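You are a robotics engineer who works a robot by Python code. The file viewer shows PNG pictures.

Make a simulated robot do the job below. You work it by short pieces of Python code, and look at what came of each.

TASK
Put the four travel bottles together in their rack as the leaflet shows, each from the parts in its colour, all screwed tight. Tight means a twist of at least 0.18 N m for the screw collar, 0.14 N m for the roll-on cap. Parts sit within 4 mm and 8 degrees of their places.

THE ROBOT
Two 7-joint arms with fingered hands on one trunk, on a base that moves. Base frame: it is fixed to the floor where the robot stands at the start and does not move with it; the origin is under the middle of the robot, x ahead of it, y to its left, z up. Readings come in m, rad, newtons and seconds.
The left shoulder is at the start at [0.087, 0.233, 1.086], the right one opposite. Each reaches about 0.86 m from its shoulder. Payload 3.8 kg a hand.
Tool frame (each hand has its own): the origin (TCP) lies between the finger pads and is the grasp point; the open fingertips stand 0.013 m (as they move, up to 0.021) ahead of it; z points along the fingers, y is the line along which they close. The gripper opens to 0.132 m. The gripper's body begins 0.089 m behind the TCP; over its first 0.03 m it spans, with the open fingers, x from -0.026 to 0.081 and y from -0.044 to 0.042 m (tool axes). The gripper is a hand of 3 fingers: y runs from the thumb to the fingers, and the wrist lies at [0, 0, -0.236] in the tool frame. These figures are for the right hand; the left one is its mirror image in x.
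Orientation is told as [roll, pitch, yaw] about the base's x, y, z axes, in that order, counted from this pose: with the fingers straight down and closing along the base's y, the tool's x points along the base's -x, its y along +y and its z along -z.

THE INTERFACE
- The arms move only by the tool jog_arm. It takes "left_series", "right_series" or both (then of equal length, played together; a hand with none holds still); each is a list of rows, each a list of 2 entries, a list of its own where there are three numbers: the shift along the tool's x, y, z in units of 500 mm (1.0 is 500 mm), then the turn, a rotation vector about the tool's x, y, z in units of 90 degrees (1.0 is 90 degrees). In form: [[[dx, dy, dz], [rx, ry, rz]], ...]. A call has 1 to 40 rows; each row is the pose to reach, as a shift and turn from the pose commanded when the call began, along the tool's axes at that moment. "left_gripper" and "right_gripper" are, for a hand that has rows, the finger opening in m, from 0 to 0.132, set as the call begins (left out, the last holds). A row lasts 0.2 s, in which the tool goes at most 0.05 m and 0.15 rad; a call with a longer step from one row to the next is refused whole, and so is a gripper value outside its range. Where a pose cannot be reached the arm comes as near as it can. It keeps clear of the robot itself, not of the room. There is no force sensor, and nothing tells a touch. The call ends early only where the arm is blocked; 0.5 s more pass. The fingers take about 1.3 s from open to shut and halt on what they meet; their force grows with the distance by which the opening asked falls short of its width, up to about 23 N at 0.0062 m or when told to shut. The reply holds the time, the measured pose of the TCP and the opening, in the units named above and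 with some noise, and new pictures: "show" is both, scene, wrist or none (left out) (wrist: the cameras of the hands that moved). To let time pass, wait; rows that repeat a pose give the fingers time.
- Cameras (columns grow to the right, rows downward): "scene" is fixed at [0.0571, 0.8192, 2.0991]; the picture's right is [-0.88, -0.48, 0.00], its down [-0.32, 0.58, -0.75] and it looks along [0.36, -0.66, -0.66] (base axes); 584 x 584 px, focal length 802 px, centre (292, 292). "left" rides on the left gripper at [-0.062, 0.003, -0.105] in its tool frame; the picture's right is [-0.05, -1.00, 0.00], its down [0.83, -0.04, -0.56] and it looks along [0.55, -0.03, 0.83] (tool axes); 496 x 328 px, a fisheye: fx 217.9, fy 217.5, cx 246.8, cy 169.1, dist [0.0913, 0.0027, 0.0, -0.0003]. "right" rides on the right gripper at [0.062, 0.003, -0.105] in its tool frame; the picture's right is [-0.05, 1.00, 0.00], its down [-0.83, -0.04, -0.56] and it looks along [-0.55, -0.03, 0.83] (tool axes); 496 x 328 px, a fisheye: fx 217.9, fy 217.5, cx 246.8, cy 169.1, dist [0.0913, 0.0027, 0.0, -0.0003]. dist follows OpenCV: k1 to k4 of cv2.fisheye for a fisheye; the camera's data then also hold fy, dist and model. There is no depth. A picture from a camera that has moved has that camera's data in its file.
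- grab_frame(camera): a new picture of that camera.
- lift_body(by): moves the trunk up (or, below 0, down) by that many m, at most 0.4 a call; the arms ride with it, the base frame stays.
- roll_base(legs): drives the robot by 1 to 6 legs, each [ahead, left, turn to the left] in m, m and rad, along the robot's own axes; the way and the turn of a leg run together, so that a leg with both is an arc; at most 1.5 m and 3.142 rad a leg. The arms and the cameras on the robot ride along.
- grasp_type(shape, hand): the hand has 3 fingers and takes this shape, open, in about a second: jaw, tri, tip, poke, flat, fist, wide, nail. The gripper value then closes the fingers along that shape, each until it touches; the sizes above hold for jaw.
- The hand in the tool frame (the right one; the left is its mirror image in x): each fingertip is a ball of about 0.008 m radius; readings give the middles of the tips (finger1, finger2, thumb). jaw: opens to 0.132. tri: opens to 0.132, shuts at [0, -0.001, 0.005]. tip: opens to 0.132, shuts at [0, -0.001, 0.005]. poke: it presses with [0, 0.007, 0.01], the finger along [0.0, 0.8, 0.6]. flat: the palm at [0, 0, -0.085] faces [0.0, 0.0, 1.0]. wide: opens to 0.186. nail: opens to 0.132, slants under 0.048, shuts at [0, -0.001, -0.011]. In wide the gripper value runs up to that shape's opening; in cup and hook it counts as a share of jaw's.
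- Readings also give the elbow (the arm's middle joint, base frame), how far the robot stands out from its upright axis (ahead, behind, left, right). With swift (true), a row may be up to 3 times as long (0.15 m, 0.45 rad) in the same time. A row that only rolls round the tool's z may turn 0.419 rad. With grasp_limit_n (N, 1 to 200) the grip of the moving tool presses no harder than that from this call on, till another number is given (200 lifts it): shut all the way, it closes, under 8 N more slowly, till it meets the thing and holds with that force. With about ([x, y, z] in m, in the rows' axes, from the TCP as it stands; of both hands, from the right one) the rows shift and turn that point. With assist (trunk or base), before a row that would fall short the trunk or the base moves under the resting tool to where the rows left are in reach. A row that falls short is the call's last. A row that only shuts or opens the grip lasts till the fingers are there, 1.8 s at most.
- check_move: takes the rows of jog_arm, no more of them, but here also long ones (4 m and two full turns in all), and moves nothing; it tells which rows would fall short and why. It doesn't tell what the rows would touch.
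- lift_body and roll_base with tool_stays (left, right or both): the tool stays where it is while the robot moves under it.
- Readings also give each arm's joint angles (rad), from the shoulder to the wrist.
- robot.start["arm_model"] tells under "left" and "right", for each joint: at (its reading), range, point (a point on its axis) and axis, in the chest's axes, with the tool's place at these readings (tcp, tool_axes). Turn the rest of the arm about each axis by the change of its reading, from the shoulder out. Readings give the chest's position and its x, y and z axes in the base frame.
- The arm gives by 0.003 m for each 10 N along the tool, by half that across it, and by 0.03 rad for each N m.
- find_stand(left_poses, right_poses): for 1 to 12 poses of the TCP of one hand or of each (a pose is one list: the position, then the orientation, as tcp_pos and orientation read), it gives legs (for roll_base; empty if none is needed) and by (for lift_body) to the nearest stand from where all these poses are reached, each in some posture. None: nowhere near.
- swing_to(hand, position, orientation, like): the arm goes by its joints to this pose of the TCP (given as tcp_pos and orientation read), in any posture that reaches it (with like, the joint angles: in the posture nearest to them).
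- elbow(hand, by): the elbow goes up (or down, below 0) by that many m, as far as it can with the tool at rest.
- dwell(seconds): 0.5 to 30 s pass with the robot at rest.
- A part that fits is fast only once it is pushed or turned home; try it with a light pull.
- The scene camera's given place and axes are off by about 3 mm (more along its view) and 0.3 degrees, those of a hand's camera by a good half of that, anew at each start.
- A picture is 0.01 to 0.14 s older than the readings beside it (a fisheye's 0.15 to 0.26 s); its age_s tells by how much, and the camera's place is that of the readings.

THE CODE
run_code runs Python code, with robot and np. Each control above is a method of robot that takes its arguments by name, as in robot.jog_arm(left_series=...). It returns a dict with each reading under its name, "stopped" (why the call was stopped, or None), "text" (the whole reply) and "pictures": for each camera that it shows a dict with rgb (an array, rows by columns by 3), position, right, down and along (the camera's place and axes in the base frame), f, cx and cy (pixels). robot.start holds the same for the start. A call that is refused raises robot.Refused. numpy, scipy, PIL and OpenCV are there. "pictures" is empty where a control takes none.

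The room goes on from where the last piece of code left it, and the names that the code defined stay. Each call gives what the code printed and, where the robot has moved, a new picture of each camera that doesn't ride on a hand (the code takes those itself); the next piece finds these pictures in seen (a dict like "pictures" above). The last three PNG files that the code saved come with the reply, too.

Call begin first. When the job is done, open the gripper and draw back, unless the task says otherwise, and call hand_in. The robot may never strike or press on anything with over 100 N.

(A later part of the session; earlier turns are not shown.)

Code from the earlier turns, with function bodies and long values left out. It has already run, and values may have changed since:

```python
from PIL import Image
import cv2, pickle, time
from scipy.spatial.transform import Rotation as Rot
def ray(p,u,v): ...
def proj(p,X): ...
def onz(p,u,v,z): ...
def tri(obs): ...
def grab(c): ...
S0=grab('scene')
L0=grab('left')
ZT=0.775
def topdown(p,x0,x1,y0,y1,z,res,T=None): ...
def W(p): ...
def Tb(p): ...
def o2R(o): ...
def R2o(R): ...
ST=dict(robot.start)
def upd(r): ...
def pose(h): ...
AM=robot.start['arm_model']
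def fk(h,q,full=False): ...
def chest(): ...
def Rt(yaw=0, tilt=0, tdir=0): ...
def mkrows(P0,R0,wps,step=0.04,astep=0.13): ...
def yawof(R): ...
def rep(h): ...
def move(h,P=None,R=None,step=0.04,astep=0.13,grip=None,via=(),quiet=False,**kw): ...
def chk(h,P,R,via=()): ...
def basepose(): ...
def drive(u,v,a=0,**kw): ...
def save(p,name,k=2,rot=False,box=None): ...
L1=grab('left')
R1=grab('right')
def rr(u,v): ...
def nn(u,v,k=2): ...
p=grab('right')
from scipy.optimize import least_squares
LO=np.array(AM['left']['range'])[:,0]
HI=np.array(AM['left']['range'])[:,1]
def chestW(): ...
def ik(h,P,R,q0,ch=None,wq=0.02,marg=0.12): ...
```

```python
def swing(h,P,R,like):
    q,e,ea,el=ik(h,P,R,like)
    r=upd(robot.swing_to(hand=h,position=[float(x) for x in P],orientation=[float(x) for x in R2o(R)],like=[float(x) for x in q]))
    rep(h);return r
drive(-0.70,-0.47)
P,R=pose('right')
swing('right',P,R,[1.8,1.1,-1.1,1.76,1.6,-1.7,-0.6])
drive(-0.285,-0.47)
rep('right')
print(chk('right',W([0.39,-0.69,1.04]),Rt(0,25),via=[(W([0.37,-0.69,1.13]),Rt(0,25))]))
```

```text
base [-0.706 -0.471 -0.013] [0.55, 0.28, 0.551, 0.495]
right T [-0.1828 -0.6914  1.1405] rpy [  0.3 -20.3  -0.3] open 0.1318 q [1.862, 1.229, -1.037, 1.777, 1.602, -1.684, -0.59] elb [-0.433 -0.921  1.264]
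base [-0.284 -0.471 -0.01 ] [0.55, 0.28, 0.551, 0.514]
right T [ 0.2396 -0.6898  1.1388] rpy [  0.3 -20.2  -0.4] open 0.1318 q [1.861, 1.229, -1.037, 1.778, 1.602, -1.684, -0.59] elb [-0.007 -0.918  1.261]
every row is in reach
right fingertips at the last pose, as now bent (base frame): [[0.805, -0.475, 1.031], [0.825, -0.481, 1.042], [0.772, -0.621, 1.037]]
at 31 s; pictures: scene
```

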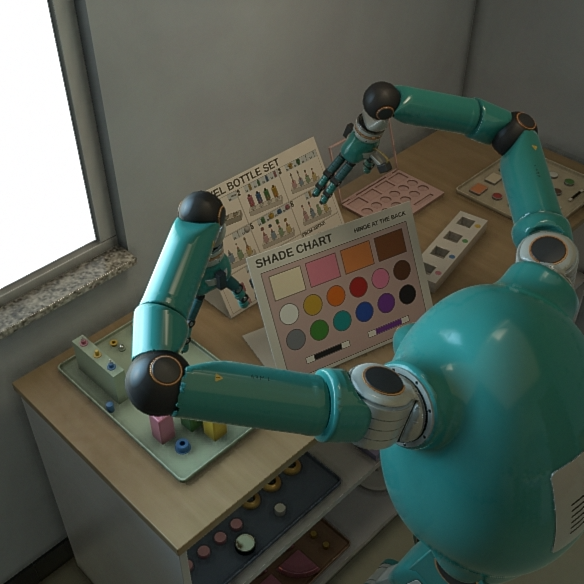

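```python
def r3(u,v,k=3): return (496-u/k-0.5,328-v/k-0.5)
TR,e=tri([(S0,*nn(627,274)),(p,*r3(1034,341))]);print(Tb(TR),e)
BL,e=tri([(S0,*nn(463,635)),(p,*r3(446,784))]);print(Tb(BL),e)
BR=onz(p,*r3(1019,763),BL[2]);print(Tb(BR))
move('right',W([0.36,-0.69,1.13]),Rt(0,25))
move('right',W([0.41,-0.69,1.02]),Rt(0,25))
pa=grab('right')
def leaf(p,a0=0,a1=1,b0=0,b1=1,wd=1400):
    ex=BR-BL;ey=TR-BR
    h=int(wd*(b1-b0)*np.linalg.norm(ey)/((a1-a0)*np.linalg.norm(ex)))
    A,B=np.meshgrid(np.linspace(a0,a1,wd),np.linspace(b1,b0,h))
    P=BL+A[...,None]*ex+B[...,None]*ey
    uv=proj(p,P).astype(np.float32)
    im=cv2.remap(p['rgb'],uv[...,0],uv[...,1],cv2.INTER_LANCZOS4).astype(float)
    im=np.clip(im/np.percentile(im.reshape(-1,3),90,axis=0)*235,0,255).astype(np.uint8)
    return Image.fromarray(im)
leaf(pa).save('a.png')
```

```text
[ 0.5372 -0.9005  1.041 ] [0.0025, 0.0025]
[ 0.3899 -0.4739  0.7828] [0.0017, 0.0017]
[ 0.381  -0.8975  0.7828]
right T [ 0.3595 -0.6897  1.1315] rpy [  0.2 -24.8  -0.3] open 0.1318 q [1.862, 1.004, -1.082, 1.318, 1.419, -1.569, -0.853] elb [ 0.035 -0.865  1.249]
right T [ 0.4107 -0.6905  1.0189] rpy [ -0.2 -25.3   0.6] open 0.1318 q [1.719, 0.894, -1.155, 1.175, 1.323, -1.346, -0.916] elb [ 0.056 -0.85   1.195]
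at 33 s; pictures: scene, a.png
```

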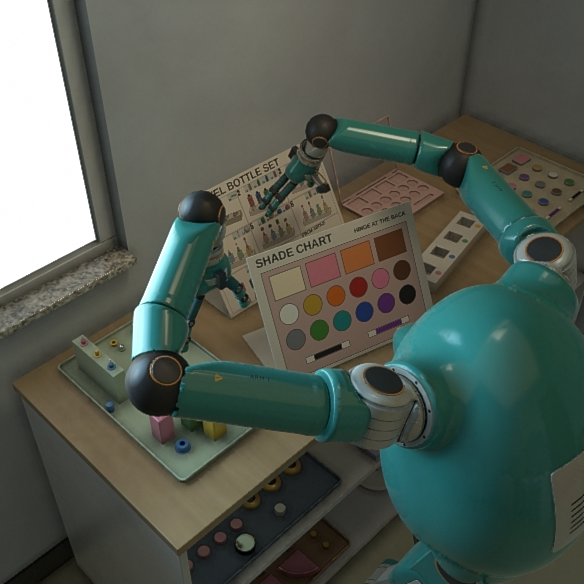

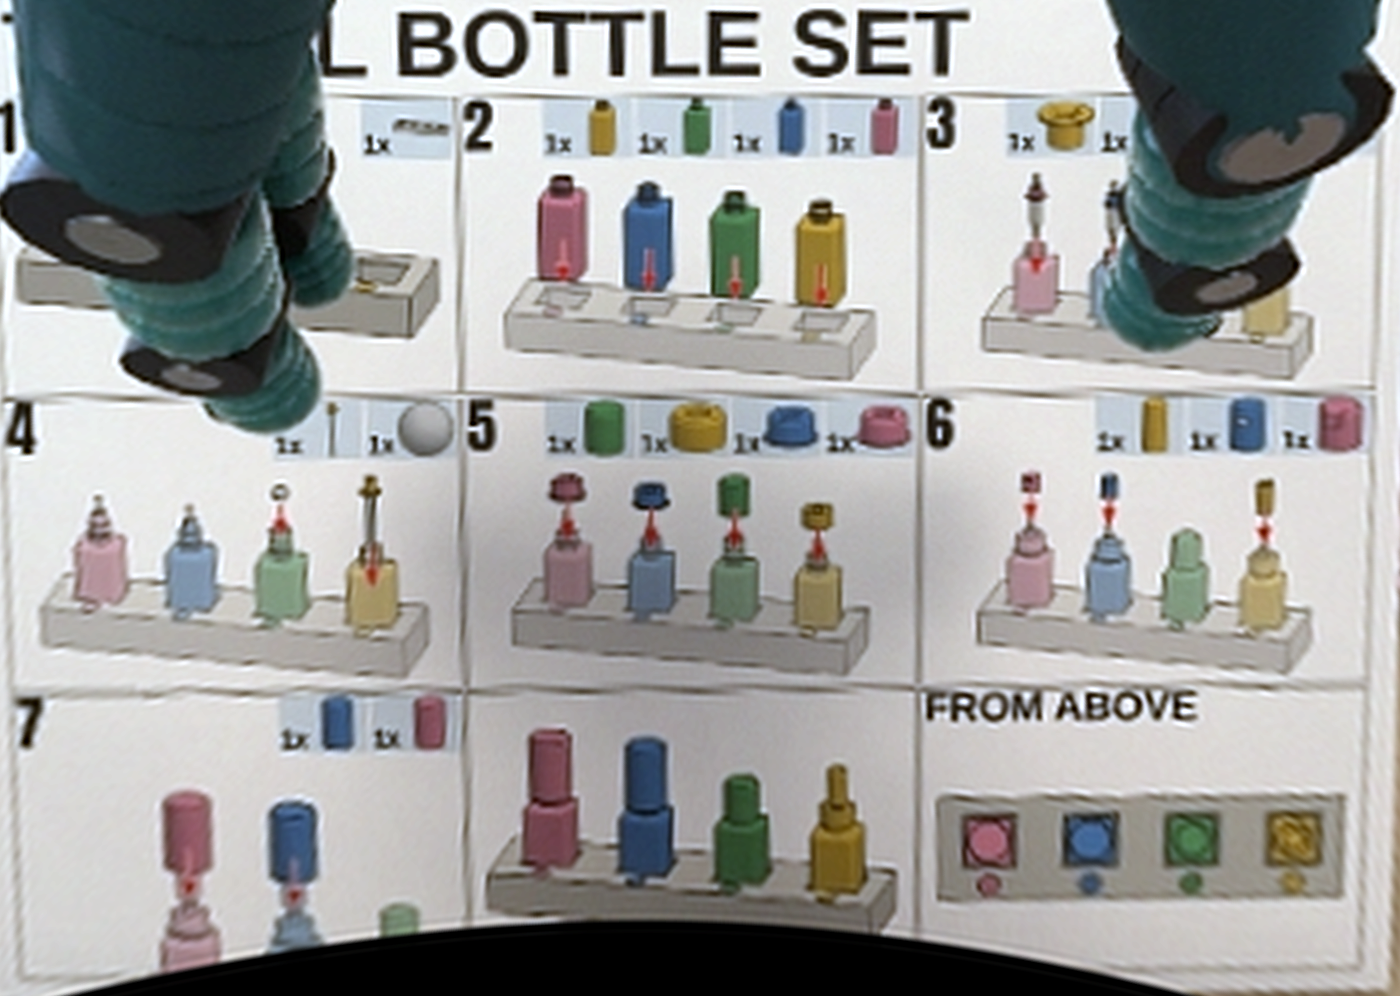

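```python
move('right',W([0.43,-0.81,1.02]),Rt(0,25))
move('right',W([0.445,-0.81,0.98]),Rt(0,25))
pb=grab('right');leaf(pb,0.62,1,0.28,0.95,1000).save('a.png')
move('right',W([0.43,-0.65,0.98]),Rt(0,25))
move('right',W([0.43,-0.65,0.95]),Rt(0,25))
pc=grab('right');leaf(pc,0.15,0.7,0.2,0.7,1400).save('b.png')
move('right',W([0.40,-0.67,1.12]),Rt(0,25))
```

```text
!! short right 0.003563196760675747 0.004858868897664865 time: 34.4
left_tcp_pos: [0.6727, -0.0199, 1.1188]
left_orientation: [-0.002, 0.003, -0.291]
left_opening: 0.1319
left_shape: jaw
left_fingertips: [[-0.0116, 0.0737, 0.0051], [0.0124, 0.0741, 0.0053], [0.0005, -0.0755, 0.0037]]
left_joint angles: [1.88, 1.426, -1.115, 1.932, -1.161, 1.801, -0.557]
l
right T [ 0.4285 -0.8097  1.0232] rpy [  0.2 -25.2  -0.2] open 0.1318 q [1.669, 0.984, -1.114, 0.944, 1.41, -1.299, -1.244] elb [ 0.038 -0.874  1.194]
right T [ 0.445  -0.8108  0.9782] rpy [ -0.2 -24.7  -0. ] open 0.1318 q [1.627, 0.895, -1.117, 0.808, 1.388, -1.229, -1.307] elb [ 0.05  -0.857  1.173]
right T [ 0.4325 -0.6512  0.9791] rpy [ -0.  -25.2  -0.3] open 0.1318 q [1.705, 0.735, -1.18, 1.016, 1.274, -1.286, -0.908] elb [ 0.073 -0.8    1.175]
right T [ 0.4279 -0.648   0.95  ] rpy [ -0.5 -24.9   0.4] open 0.1318 q [1.674, 0.731, -1.216, 1.033, 1.271, -1.239, -0.89] elb [ 0.073 -0.805  1.162]
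right T [ 0.4001 -0.6721  1.118 ] rpy [  0.4 -25.   -0.1] open 0.1318 q [1.892, 0.871, -1.126, 1.098, 1.395, -1.51, -0.941] elb [ 0.058 -0.823  1.244]
at 39 s; pictures: scene, a.png, b.png
```

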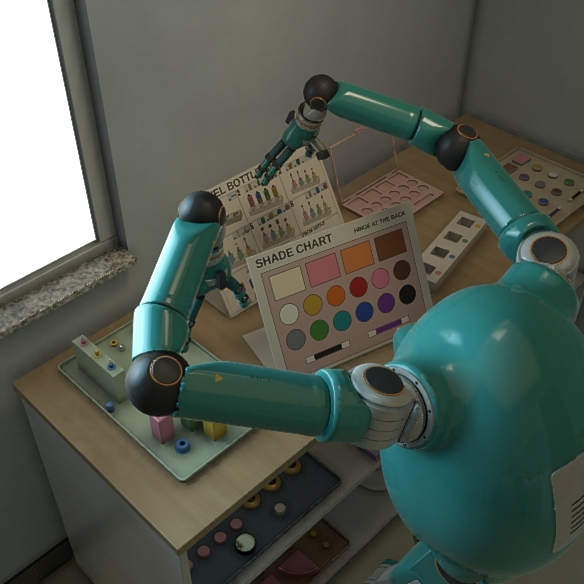

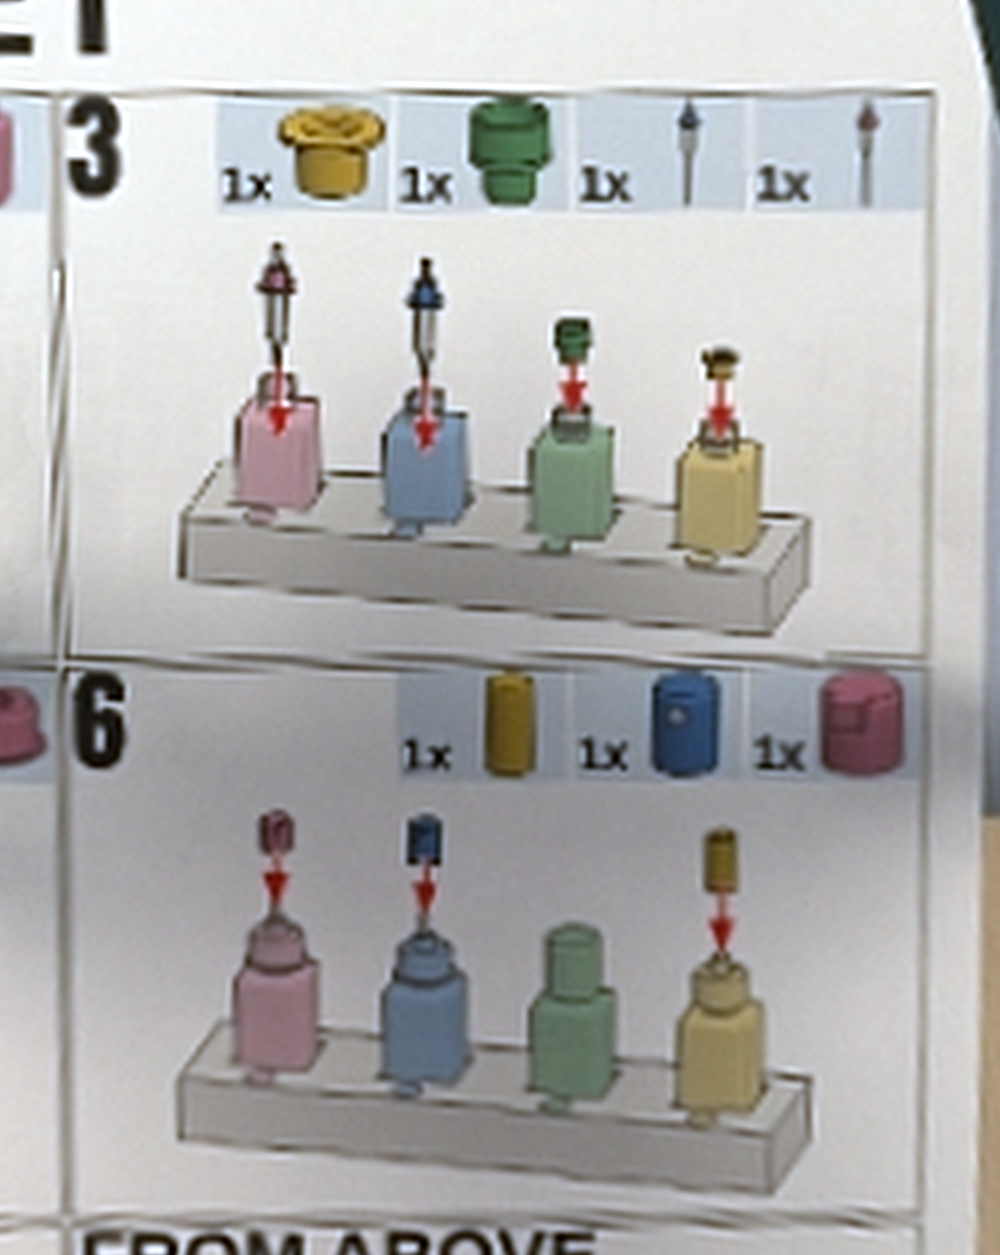

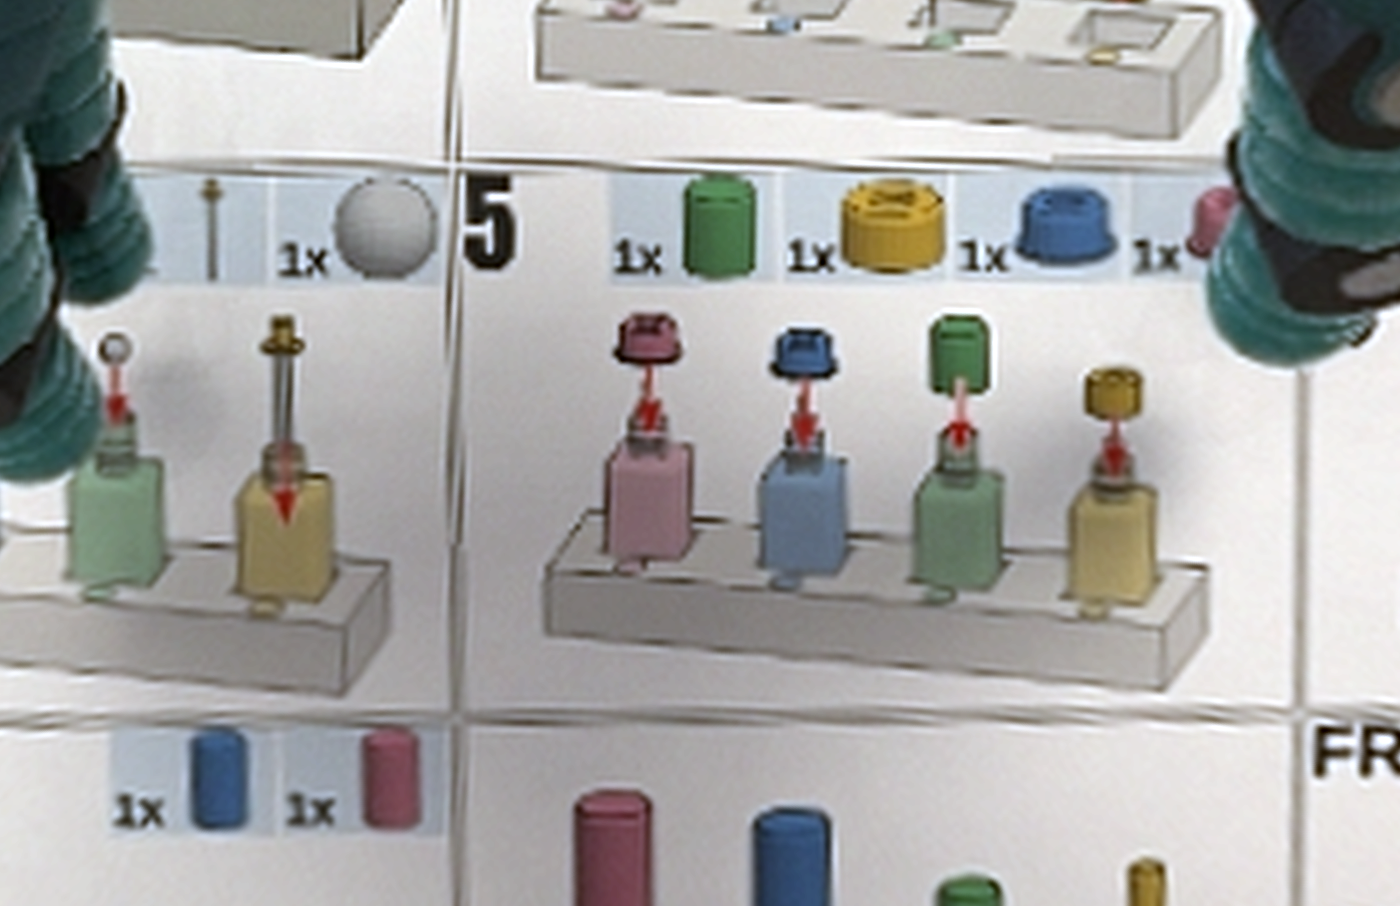

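```python
move('right',W([0.10,-0.70,1.13]),Rt(0,0))
def grip(h,w,n=1,**kw):
    return upd(robot.jog_arm(**{h+'_series':[[[0,0,0],[0,0,0]]]*n,h+'_gripper':float(w)},**kw))
ims=[]
for sh in['jaw','tri','tip','nail']:
    upd(robot.grasp_type(shape=sh,hand='right'))
    row=[]
    for w in[0.06,0.04,0.03,0.02,0.01,0.0]:
        grip('right',w)
        print(sh,w,ST['right_opening'],ST['right_fingertips'])
        if w in(0.04,0.01):row.append(grab('right')['rgb'][::-1,::-1])
    ims.append(np.hstack(row))
Image.fromarray(np.vstack(ims)).save('a.png')
upd(robot.grasp_type(shape='jaw',hand='right'));
```

```text
right T [ 0.0993 -0.7002  1.1311] rpy [-0.1 -0.4 -0.1] open 0.1318 q [1.881, 1.368, -1.03, 1.993, 2.018, -1.836, -0.433] elb [-0.046 -0.948  1.275]
jaw 0.06 0.0585 [[0.0122, 0.0367, 0.005], [-0.0126, 0.0373, 0.0048], [-0.0003, -0.039, 0.0038]]
jaw 0.04 0.0405 [[0.0124, 0.0286, 0.0056], [-0.0124, 0.0282, 0.0046], [0.0005, -0.0295, 0.0042]]
jaw 0.03 0.0278 [[0.0118, 0.0217, 0.0045], [-0.0114, 0.0217, 0.005], [0.0004, -0.0216, 0.0038]]
jaw 0.02 0.0171 [[0.0116, 0.0157, 0.0049], [-0.0112, 0.0157, 0.0048], [0.0002, -0.0172, 0.0034]]
jaw 0.01 0.0108 [[0.012, 0.0118, 0.0035], [-0.012, 0.0113, 0.0043], [-0.0006, -0.0119, 0.004]]
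jaw 0.0 0.0 [[0.0117, 0.0032, 0.0043], [-0.0121, 0.0038, 0.0035], [0.0, -0.0038, 0.0038]]
tri 0.06 0.059 [[0.012, 0.038, 0.0046], [-0.0116, 0.0378, 0.0054], [-0.0004, -0.0388, 0.0043]]
tri 0.04 0.0391 [[0.0115, 0.0281, 0.0053], [-0.0122, 0.0278, 0.0048], [-0.0001, -0.0281, 0.0037]]
tri 0.03 0.0304 [[0.0119, 0.023, 0.005], [-0.0123, 0.022, 0.0047], [0.0001, -0.0224, 0.0037]]
tri 0.02 0.0186 [[0.0122, 0.0183, 0.0057], [-0.012, 0.018, 0.0064], [0.0002, -0.018, 0.0037]]
tri 0.01 0.0101 [[0.0123, 0.0119, 0.0042], [-0.0114, 0.0124, 0.0053], [-0.0001, -0.0133, 0.0028]]
tri 0.0 0.0 [[0.0121, 0.0051, 0.0048], [-0.0119, 0.0047, 0.0045], [0.0004, -0.0069, 0.0043]]
tip 0.06 0.054 [[0.0124, 0.0342, 0.0048], [-0.0117, 0.0334, 0.005], [0.0, -0.0369, 0.0036]]
tip 0.04 0.036 [[0.0125, 0.0247, 0.0039], [-0.0117, 0.0248, 0.004], [-0.0001, -0.024, 0.0034]]
tip 0.03 0.0306 [[0.0121, 0.0223, 0.0049], [-0.0119, 0.0224, 0.0048], [-0.0002, -0.0228, 0.004]]
tip 0.02 0.0217 [[0.0119, 0.0175, 0.0049], [-0.0117, 0.0168, 0.0055], [0.0007, -0.0196, 0.0037]]
tip 0.01 0.0101 [[0.0115, 0.0134, 0.0049], [-0.0125, 0.0135, 0.0052], [-0.0004, -0.0133, 0.0041]]
tip 0.0 0.0002 [[0.0126, 0.0018, 0.0042], [-0.0109, 0.003, 0.004], [-0.0009, -0.0043, 0.0022]]
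nail 0.06 0.0611 [[0.0124, 0.0352, -0.0026], [-0.0119, 0.0355, -0.0031], [0.0004, -0.037, -0.0009]]
nail 0.04 0.0402 [[0.0126, 0.0283, -0.0112], [-0.012, 0.0279, -0.0111], [-0.0007, -0.0298, -0.0122]]
nail 0.03 0.0285 [[0.0123, 0.0214, -0.0122], [-0.0114, 0.0204, -0.0124], [0.0, -0.0222, -0.0138]]
nail 0.02 0.0191 [[0.012, 0.0183, -0.0118], [-0.0122, 0.0187, -0.0119], [0.0002, -0.0179, -0.011]]
nail 0.01 0.0087 [[0.0119, 0.0119, -0.0114], [-0.0126, 0.0119, -0.0113], [-0.0001, -0.0132, -0.0115]]
nail 0.0 0.0 [[0.011, 0.0045, -0.0121], [-0.012, 0.0047, -0.0117], [-0.0002, -0.0062, -0.0131]]
at 76 s; pictures: scene, a.png
```

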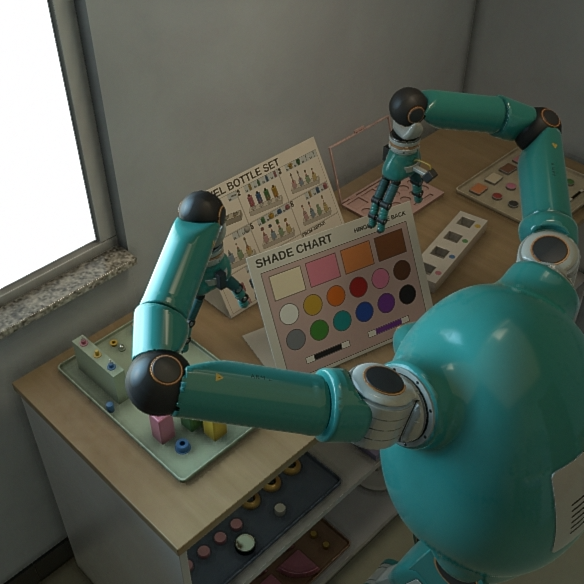

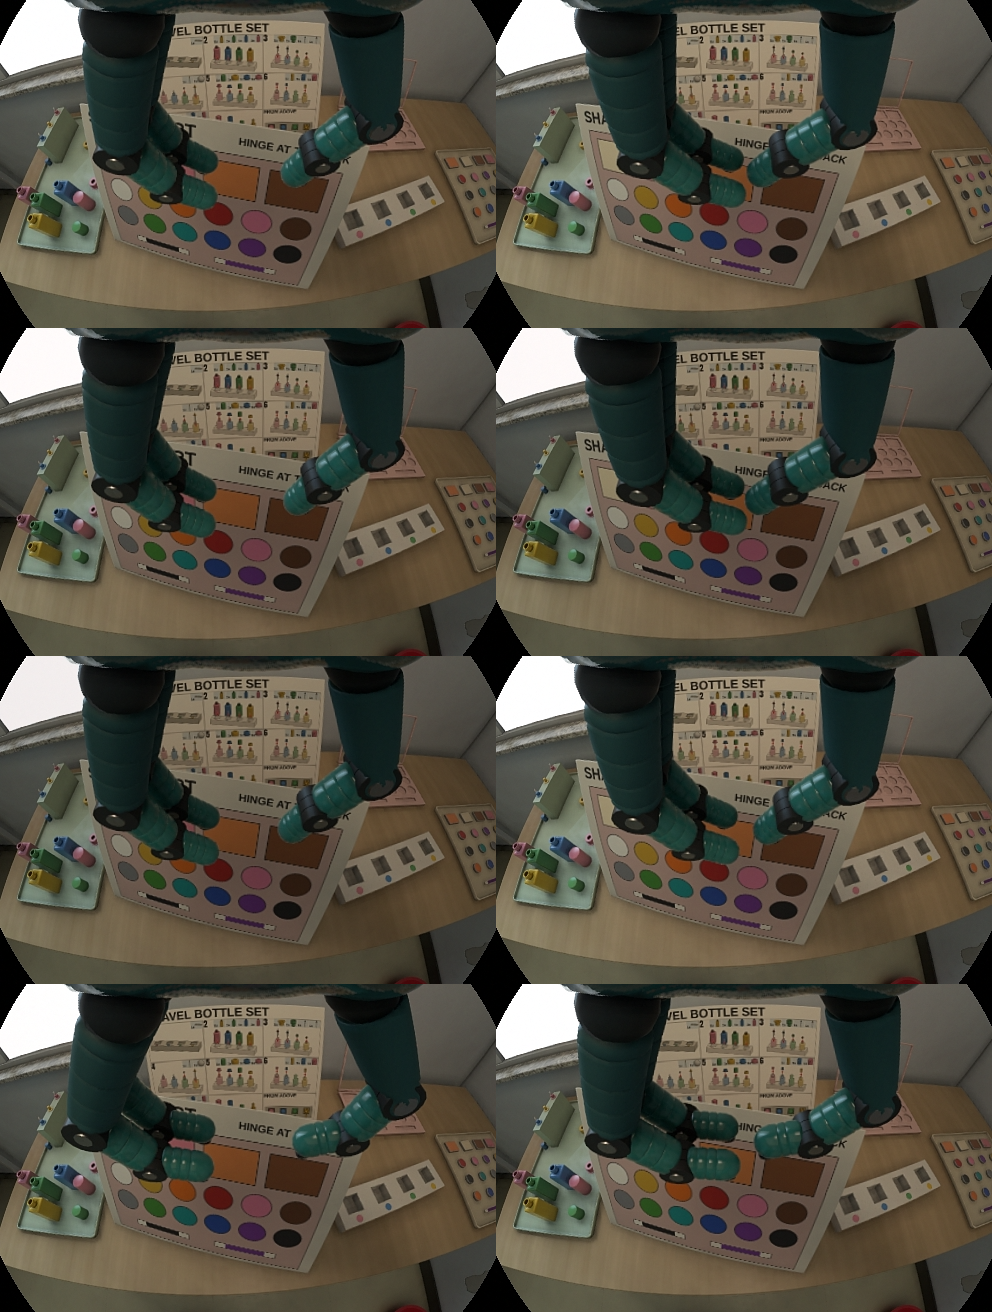

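```python
drive(-0.55,-0.47);drive(-0.55,-0.05)
def shoulders():
    c,C=chestW();u,v,a=basepose()
    return Tb(c+C@np.array([0.03,-0.235,0.02]))-[u,v,0]
print(shoulders())
for d in[-0.08,-0.06,-0.06]:
    upd(robot.lift_body(by=d));print(shoulders(),np.degrees(np.arcsin(ST['chest axes'][2][0])),ST['trunk travel left (down, up)'],ST['stands out']);rep('right')
save(grab('left'),'left.png')
```

```text
base [-0.555 -0.469 -0.009] [0.494, 0.28, 0.551, 0.538]
base [-0.546 -0.054 -0.014] [0.495, 0.28, 0.55, 0.538]
[ 0.0359 -0.234   1.1714]
[ 0.0753 -0.2361  1.0786] 25.511992103319614 [-0.375, 0.107] [0.495, 0.28, 0.561, 0.545]
right T [-0.1628 -0.2826  1.0537] rpy [-0.1  0.1 -0.1] open 0.1307 q [1.916, 1.368, -0.689, 2.079, 2.063, -2.012, -0.264] elb [-0.257 -0.53   1.15 ]
[ 0.0857 -0.2362  1.0174] 29.933862556335253 [-0.315, 0.167] [0.496, 0.286, 0.564, 0.547]
right T [-0.1627 -0.2821  0.9912] rpy [-0.1  0.3 -0.1] open 0.1307 q [1.991, 1.401, -0.675, 2.119, 2.091, -2.012, -0.23] elb [-0.248 -0.53   1.088]
[ 0.0951 -0.2353  0.9603] 33.154598850792205 [-0.255, 0.227] [0.495, 0.297, 0.567, 0.55]
right T [-0.1635 -0.2817  0.9323] rpy [-0.1  0.1 -0.2] open 0.1307 q [2.035, 1.426, -0.651, 2.157, 2.107, -2.012, -0.202] elb [-0.24  -0.535  1.024]
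at 87 s; pictures: scene, left.png
```

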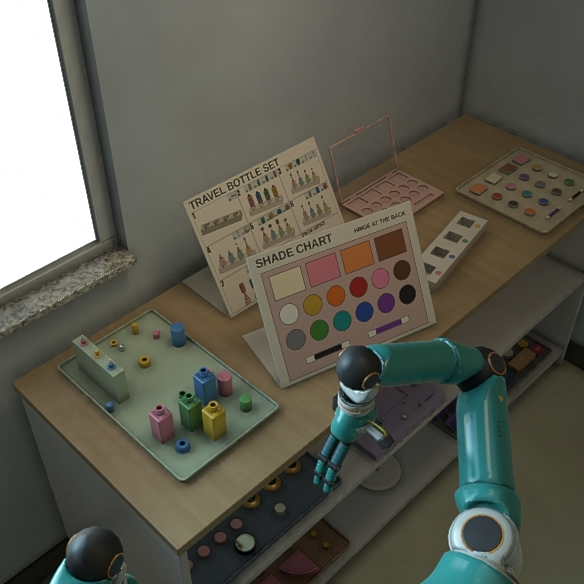

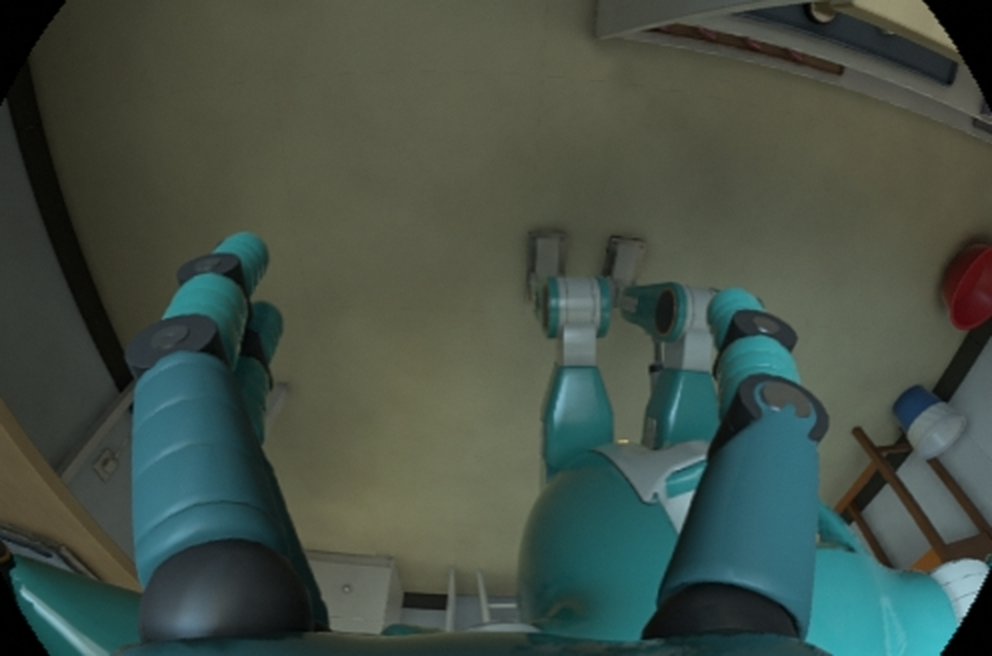

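```python
pl=grab('left')
print('left wall',Tb(onz(pl,*nn(35,70),0)),Tb(onz(pl,*nn(130,385),0)), 'sill',Tb(onz(S0,*nn(272,520),1.0)),Tb(onz(S0,*nn(272,520),0.9)))
upd(robot.lift_body(by=0.19));rep('right');rep('left');print(ST['trunk travel left (down, up)'])
drive(-0.285,-0.02)
PICS={}
def look(h,name,P,R,**kw):
    move(h,W(P),R,**kw);upd(robot.dwell(seconds=0.5));p=grab(h);p['tcp']=pose(h);p['hand']=h;PICS[name]=p;return p
look('right','t1',[0.20,-0.23,1.0],Rt(0,0))
look('right','t2',[0.42,-0.23,0.98],Rt(0,20))
save(PICS['t1'],'a.png',3,True);save(PICS['t2'],'b.png',3,True)
```

```text
left wall [0.0602 1.4556 0.    ] [-1.0346  1.5206  0.    ] sill [ 0.4934 -0.302   1.    ] [ 0.6026 -0.3667  0.9   ]
right T [-0.1601 -0.2822  1.1199] rpy [-0.1  0.  -0.2] open 0.1307 q [1.696, 1.272, -0.703, 2.0, 1.965, -2.009, -0.339] elb [-0.273 -0.523  1.221]
left T [-0.1343  0.1984  1.1069] rpy [-0.1  0.5 -0.3] open 0.1319 q [1.611, 1.314, -0.675, 1.943, -1.243, 2.012, -0.457] elb [-0.275  0.422  1.209]
[-0.445, 0.037]
base [-0.288 -0.02  -0.012] [0.495, 0.28, 0.554, 0.539]
right T [ 0.1999 -0.2291  0.9985] rpy [-0.1  0.2 -0.3] open 0.1307 q [1.651, 1.134, -1.065, 1.761, 1.679, -1.716, -0.572] elb [ 0.016 -0.46   1.186]
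right T [ 0.4189 -0.2321  0.9817] rpy [  0.2 -19.7  -0.1] open 0.1307 q [1.735, 0.787, -1.127, 0.983, 1.339, -1.395, -1.012] elb [ 0.074 -0.364  1.172]
at 96 s; pictures: scene, a.png, b.png
```

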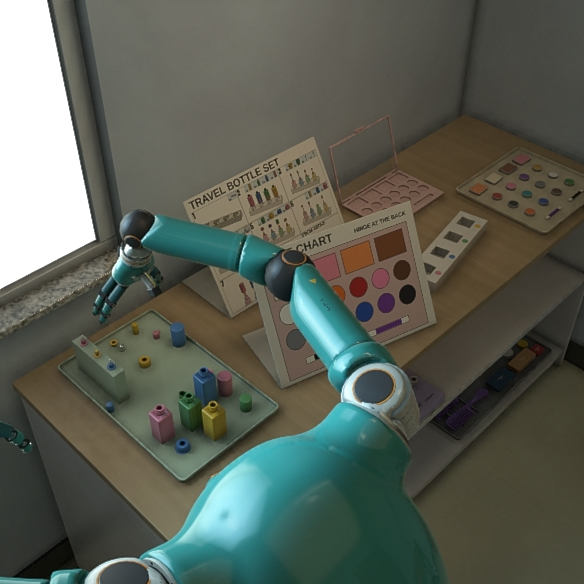

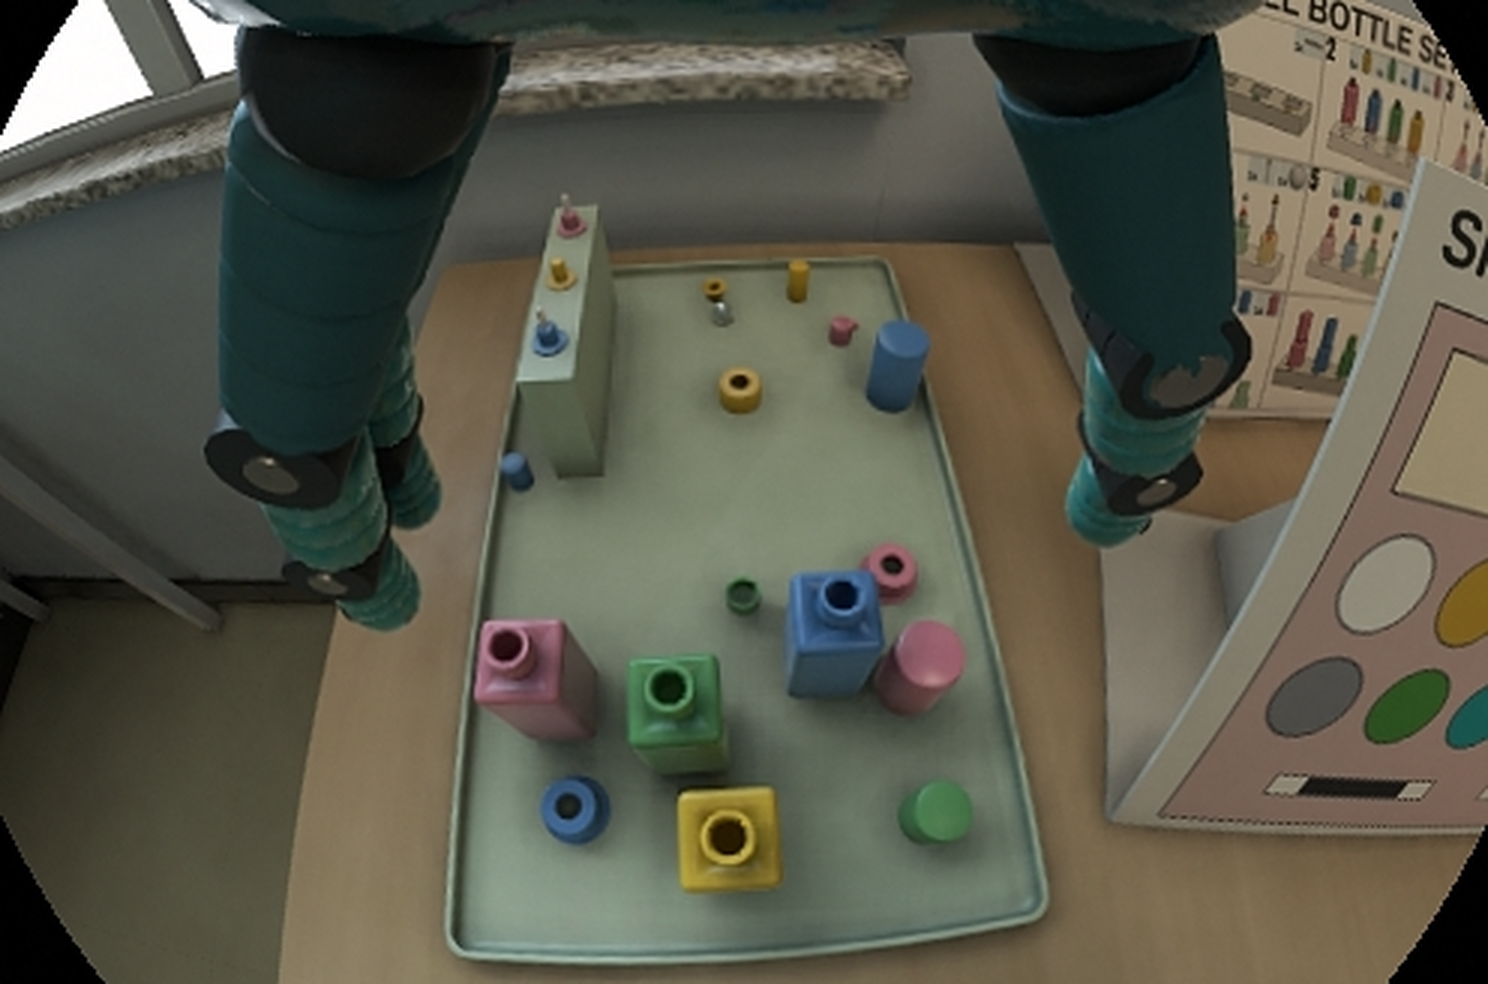

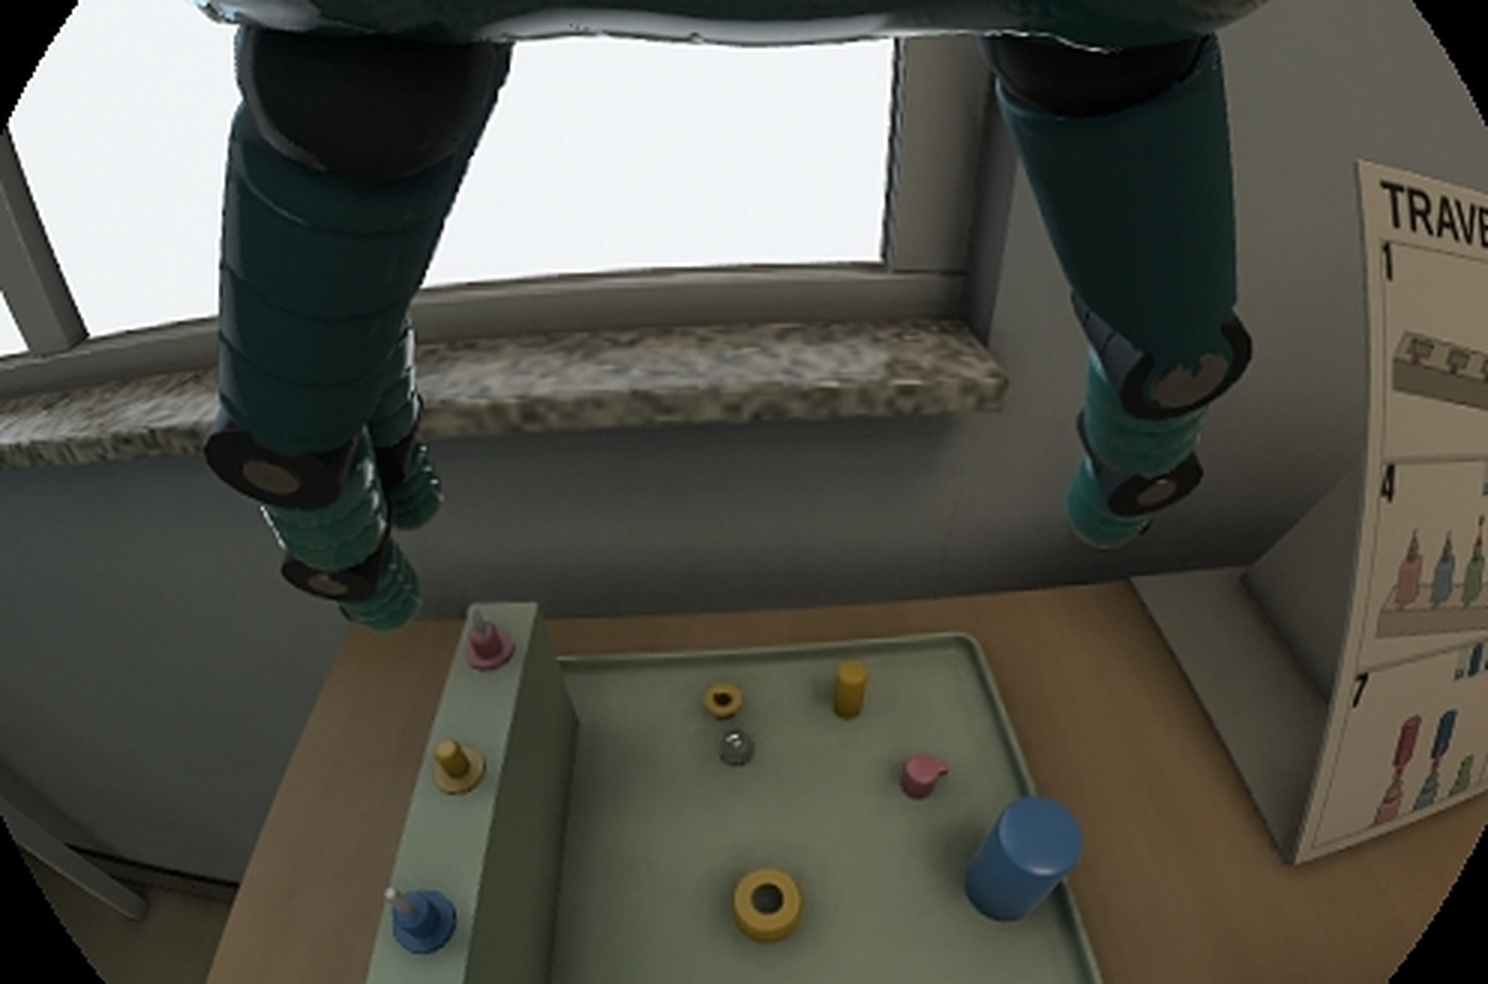

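```python
look('right','t3',[0.42,-0.26,0.92],Rt(0,15))
look('right','t4',[0.32,-0.20,0.94],Rt(0,0))
look('right','t5',[0.20,-0.27,0.93],Rt(0,0))
look('right','t6',[0.20,-0.17,0.93],Rt(0,0))
look('right','t7',[0.13,-0.22,0.90],Rt(0,15))
save(PICS['t3'],'a.png',3,True);save(PICS['t5'],'b.png',3,True)
move('right',W([0.13,-0.26,1.10]),Rt(0,0))
drive(-0.29,-0.86)
look('right','r1',[0.17,-1.05,0.95],Rt(11,0))
save(PICS['r1'],'c.png',3,True)
```

```text
right T [ 0.4198 -0.2573  0.9211] rpy [  0.2 -15.1  -0. ] open 0.1307 q [1.658, 0.735, -1.124, 0.831, 1.353, -1.361, -1.136] elb [ 0.078 -0.353  1.143]
right T [ 0.3209 -0.2012  0.9403] rpy [ 0.  -0.3 -0.1] open 0.1307 q [1.684, 0.785, -1.124, 1.133, 1.503, -1.653, -0.881] elb [ 0.075 -0.37   1.155]
right T [ 0.1999 -0.2691  0.9298] rpy [ 0.1 -0.2 -0.1] open 0.1307 q [1.485, 1.206, -1.063, 1.801, 1.578, -1.597, -0.654] elb [-0.007 -0.487  1.154]
right T [ 0.1998 -0.1696  0.9284] rpy [-0.1  0.   0.3] open 0.1307 q [1.585, 0.965, -1.11, 1.765, 1.545, -1.637, -0.454] elb [ 0.046 -0.423  1.145]
right T [ 0.1287 -0.2201  0.9005] rpy [  0.1 -15.1  -0.2] open 0.1307 q [1.393, 1.258, -1.1, 2.309, 1.244, -1.471, -0.197] elb [-0.025 -0.506  1.146]
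right T [ 0.1289 -0.2582  1.1008] rpy [ 0.  -0.2  0.2] open 0.1307 q [1.766, 1.328, -0.934, 1.932, 1.915, -1.868, -0.497] elb [-0.028 -0.493  1.239]
base [-0.285 -0.852 -0.016] [0.495, 0.28, 0.554, 0.541]
right T [ 0.17   -1.0498  0.9508] rpy [ 0.   0.2 10.9] open 0.1307 q [1.587, 1.14, -1.136, 1.888, 1.628, -1.602, -0.675] elb [ 0.005 -1.302  1.179]
at 115 s; pictures: scene, a.png, b.png, c.png
```

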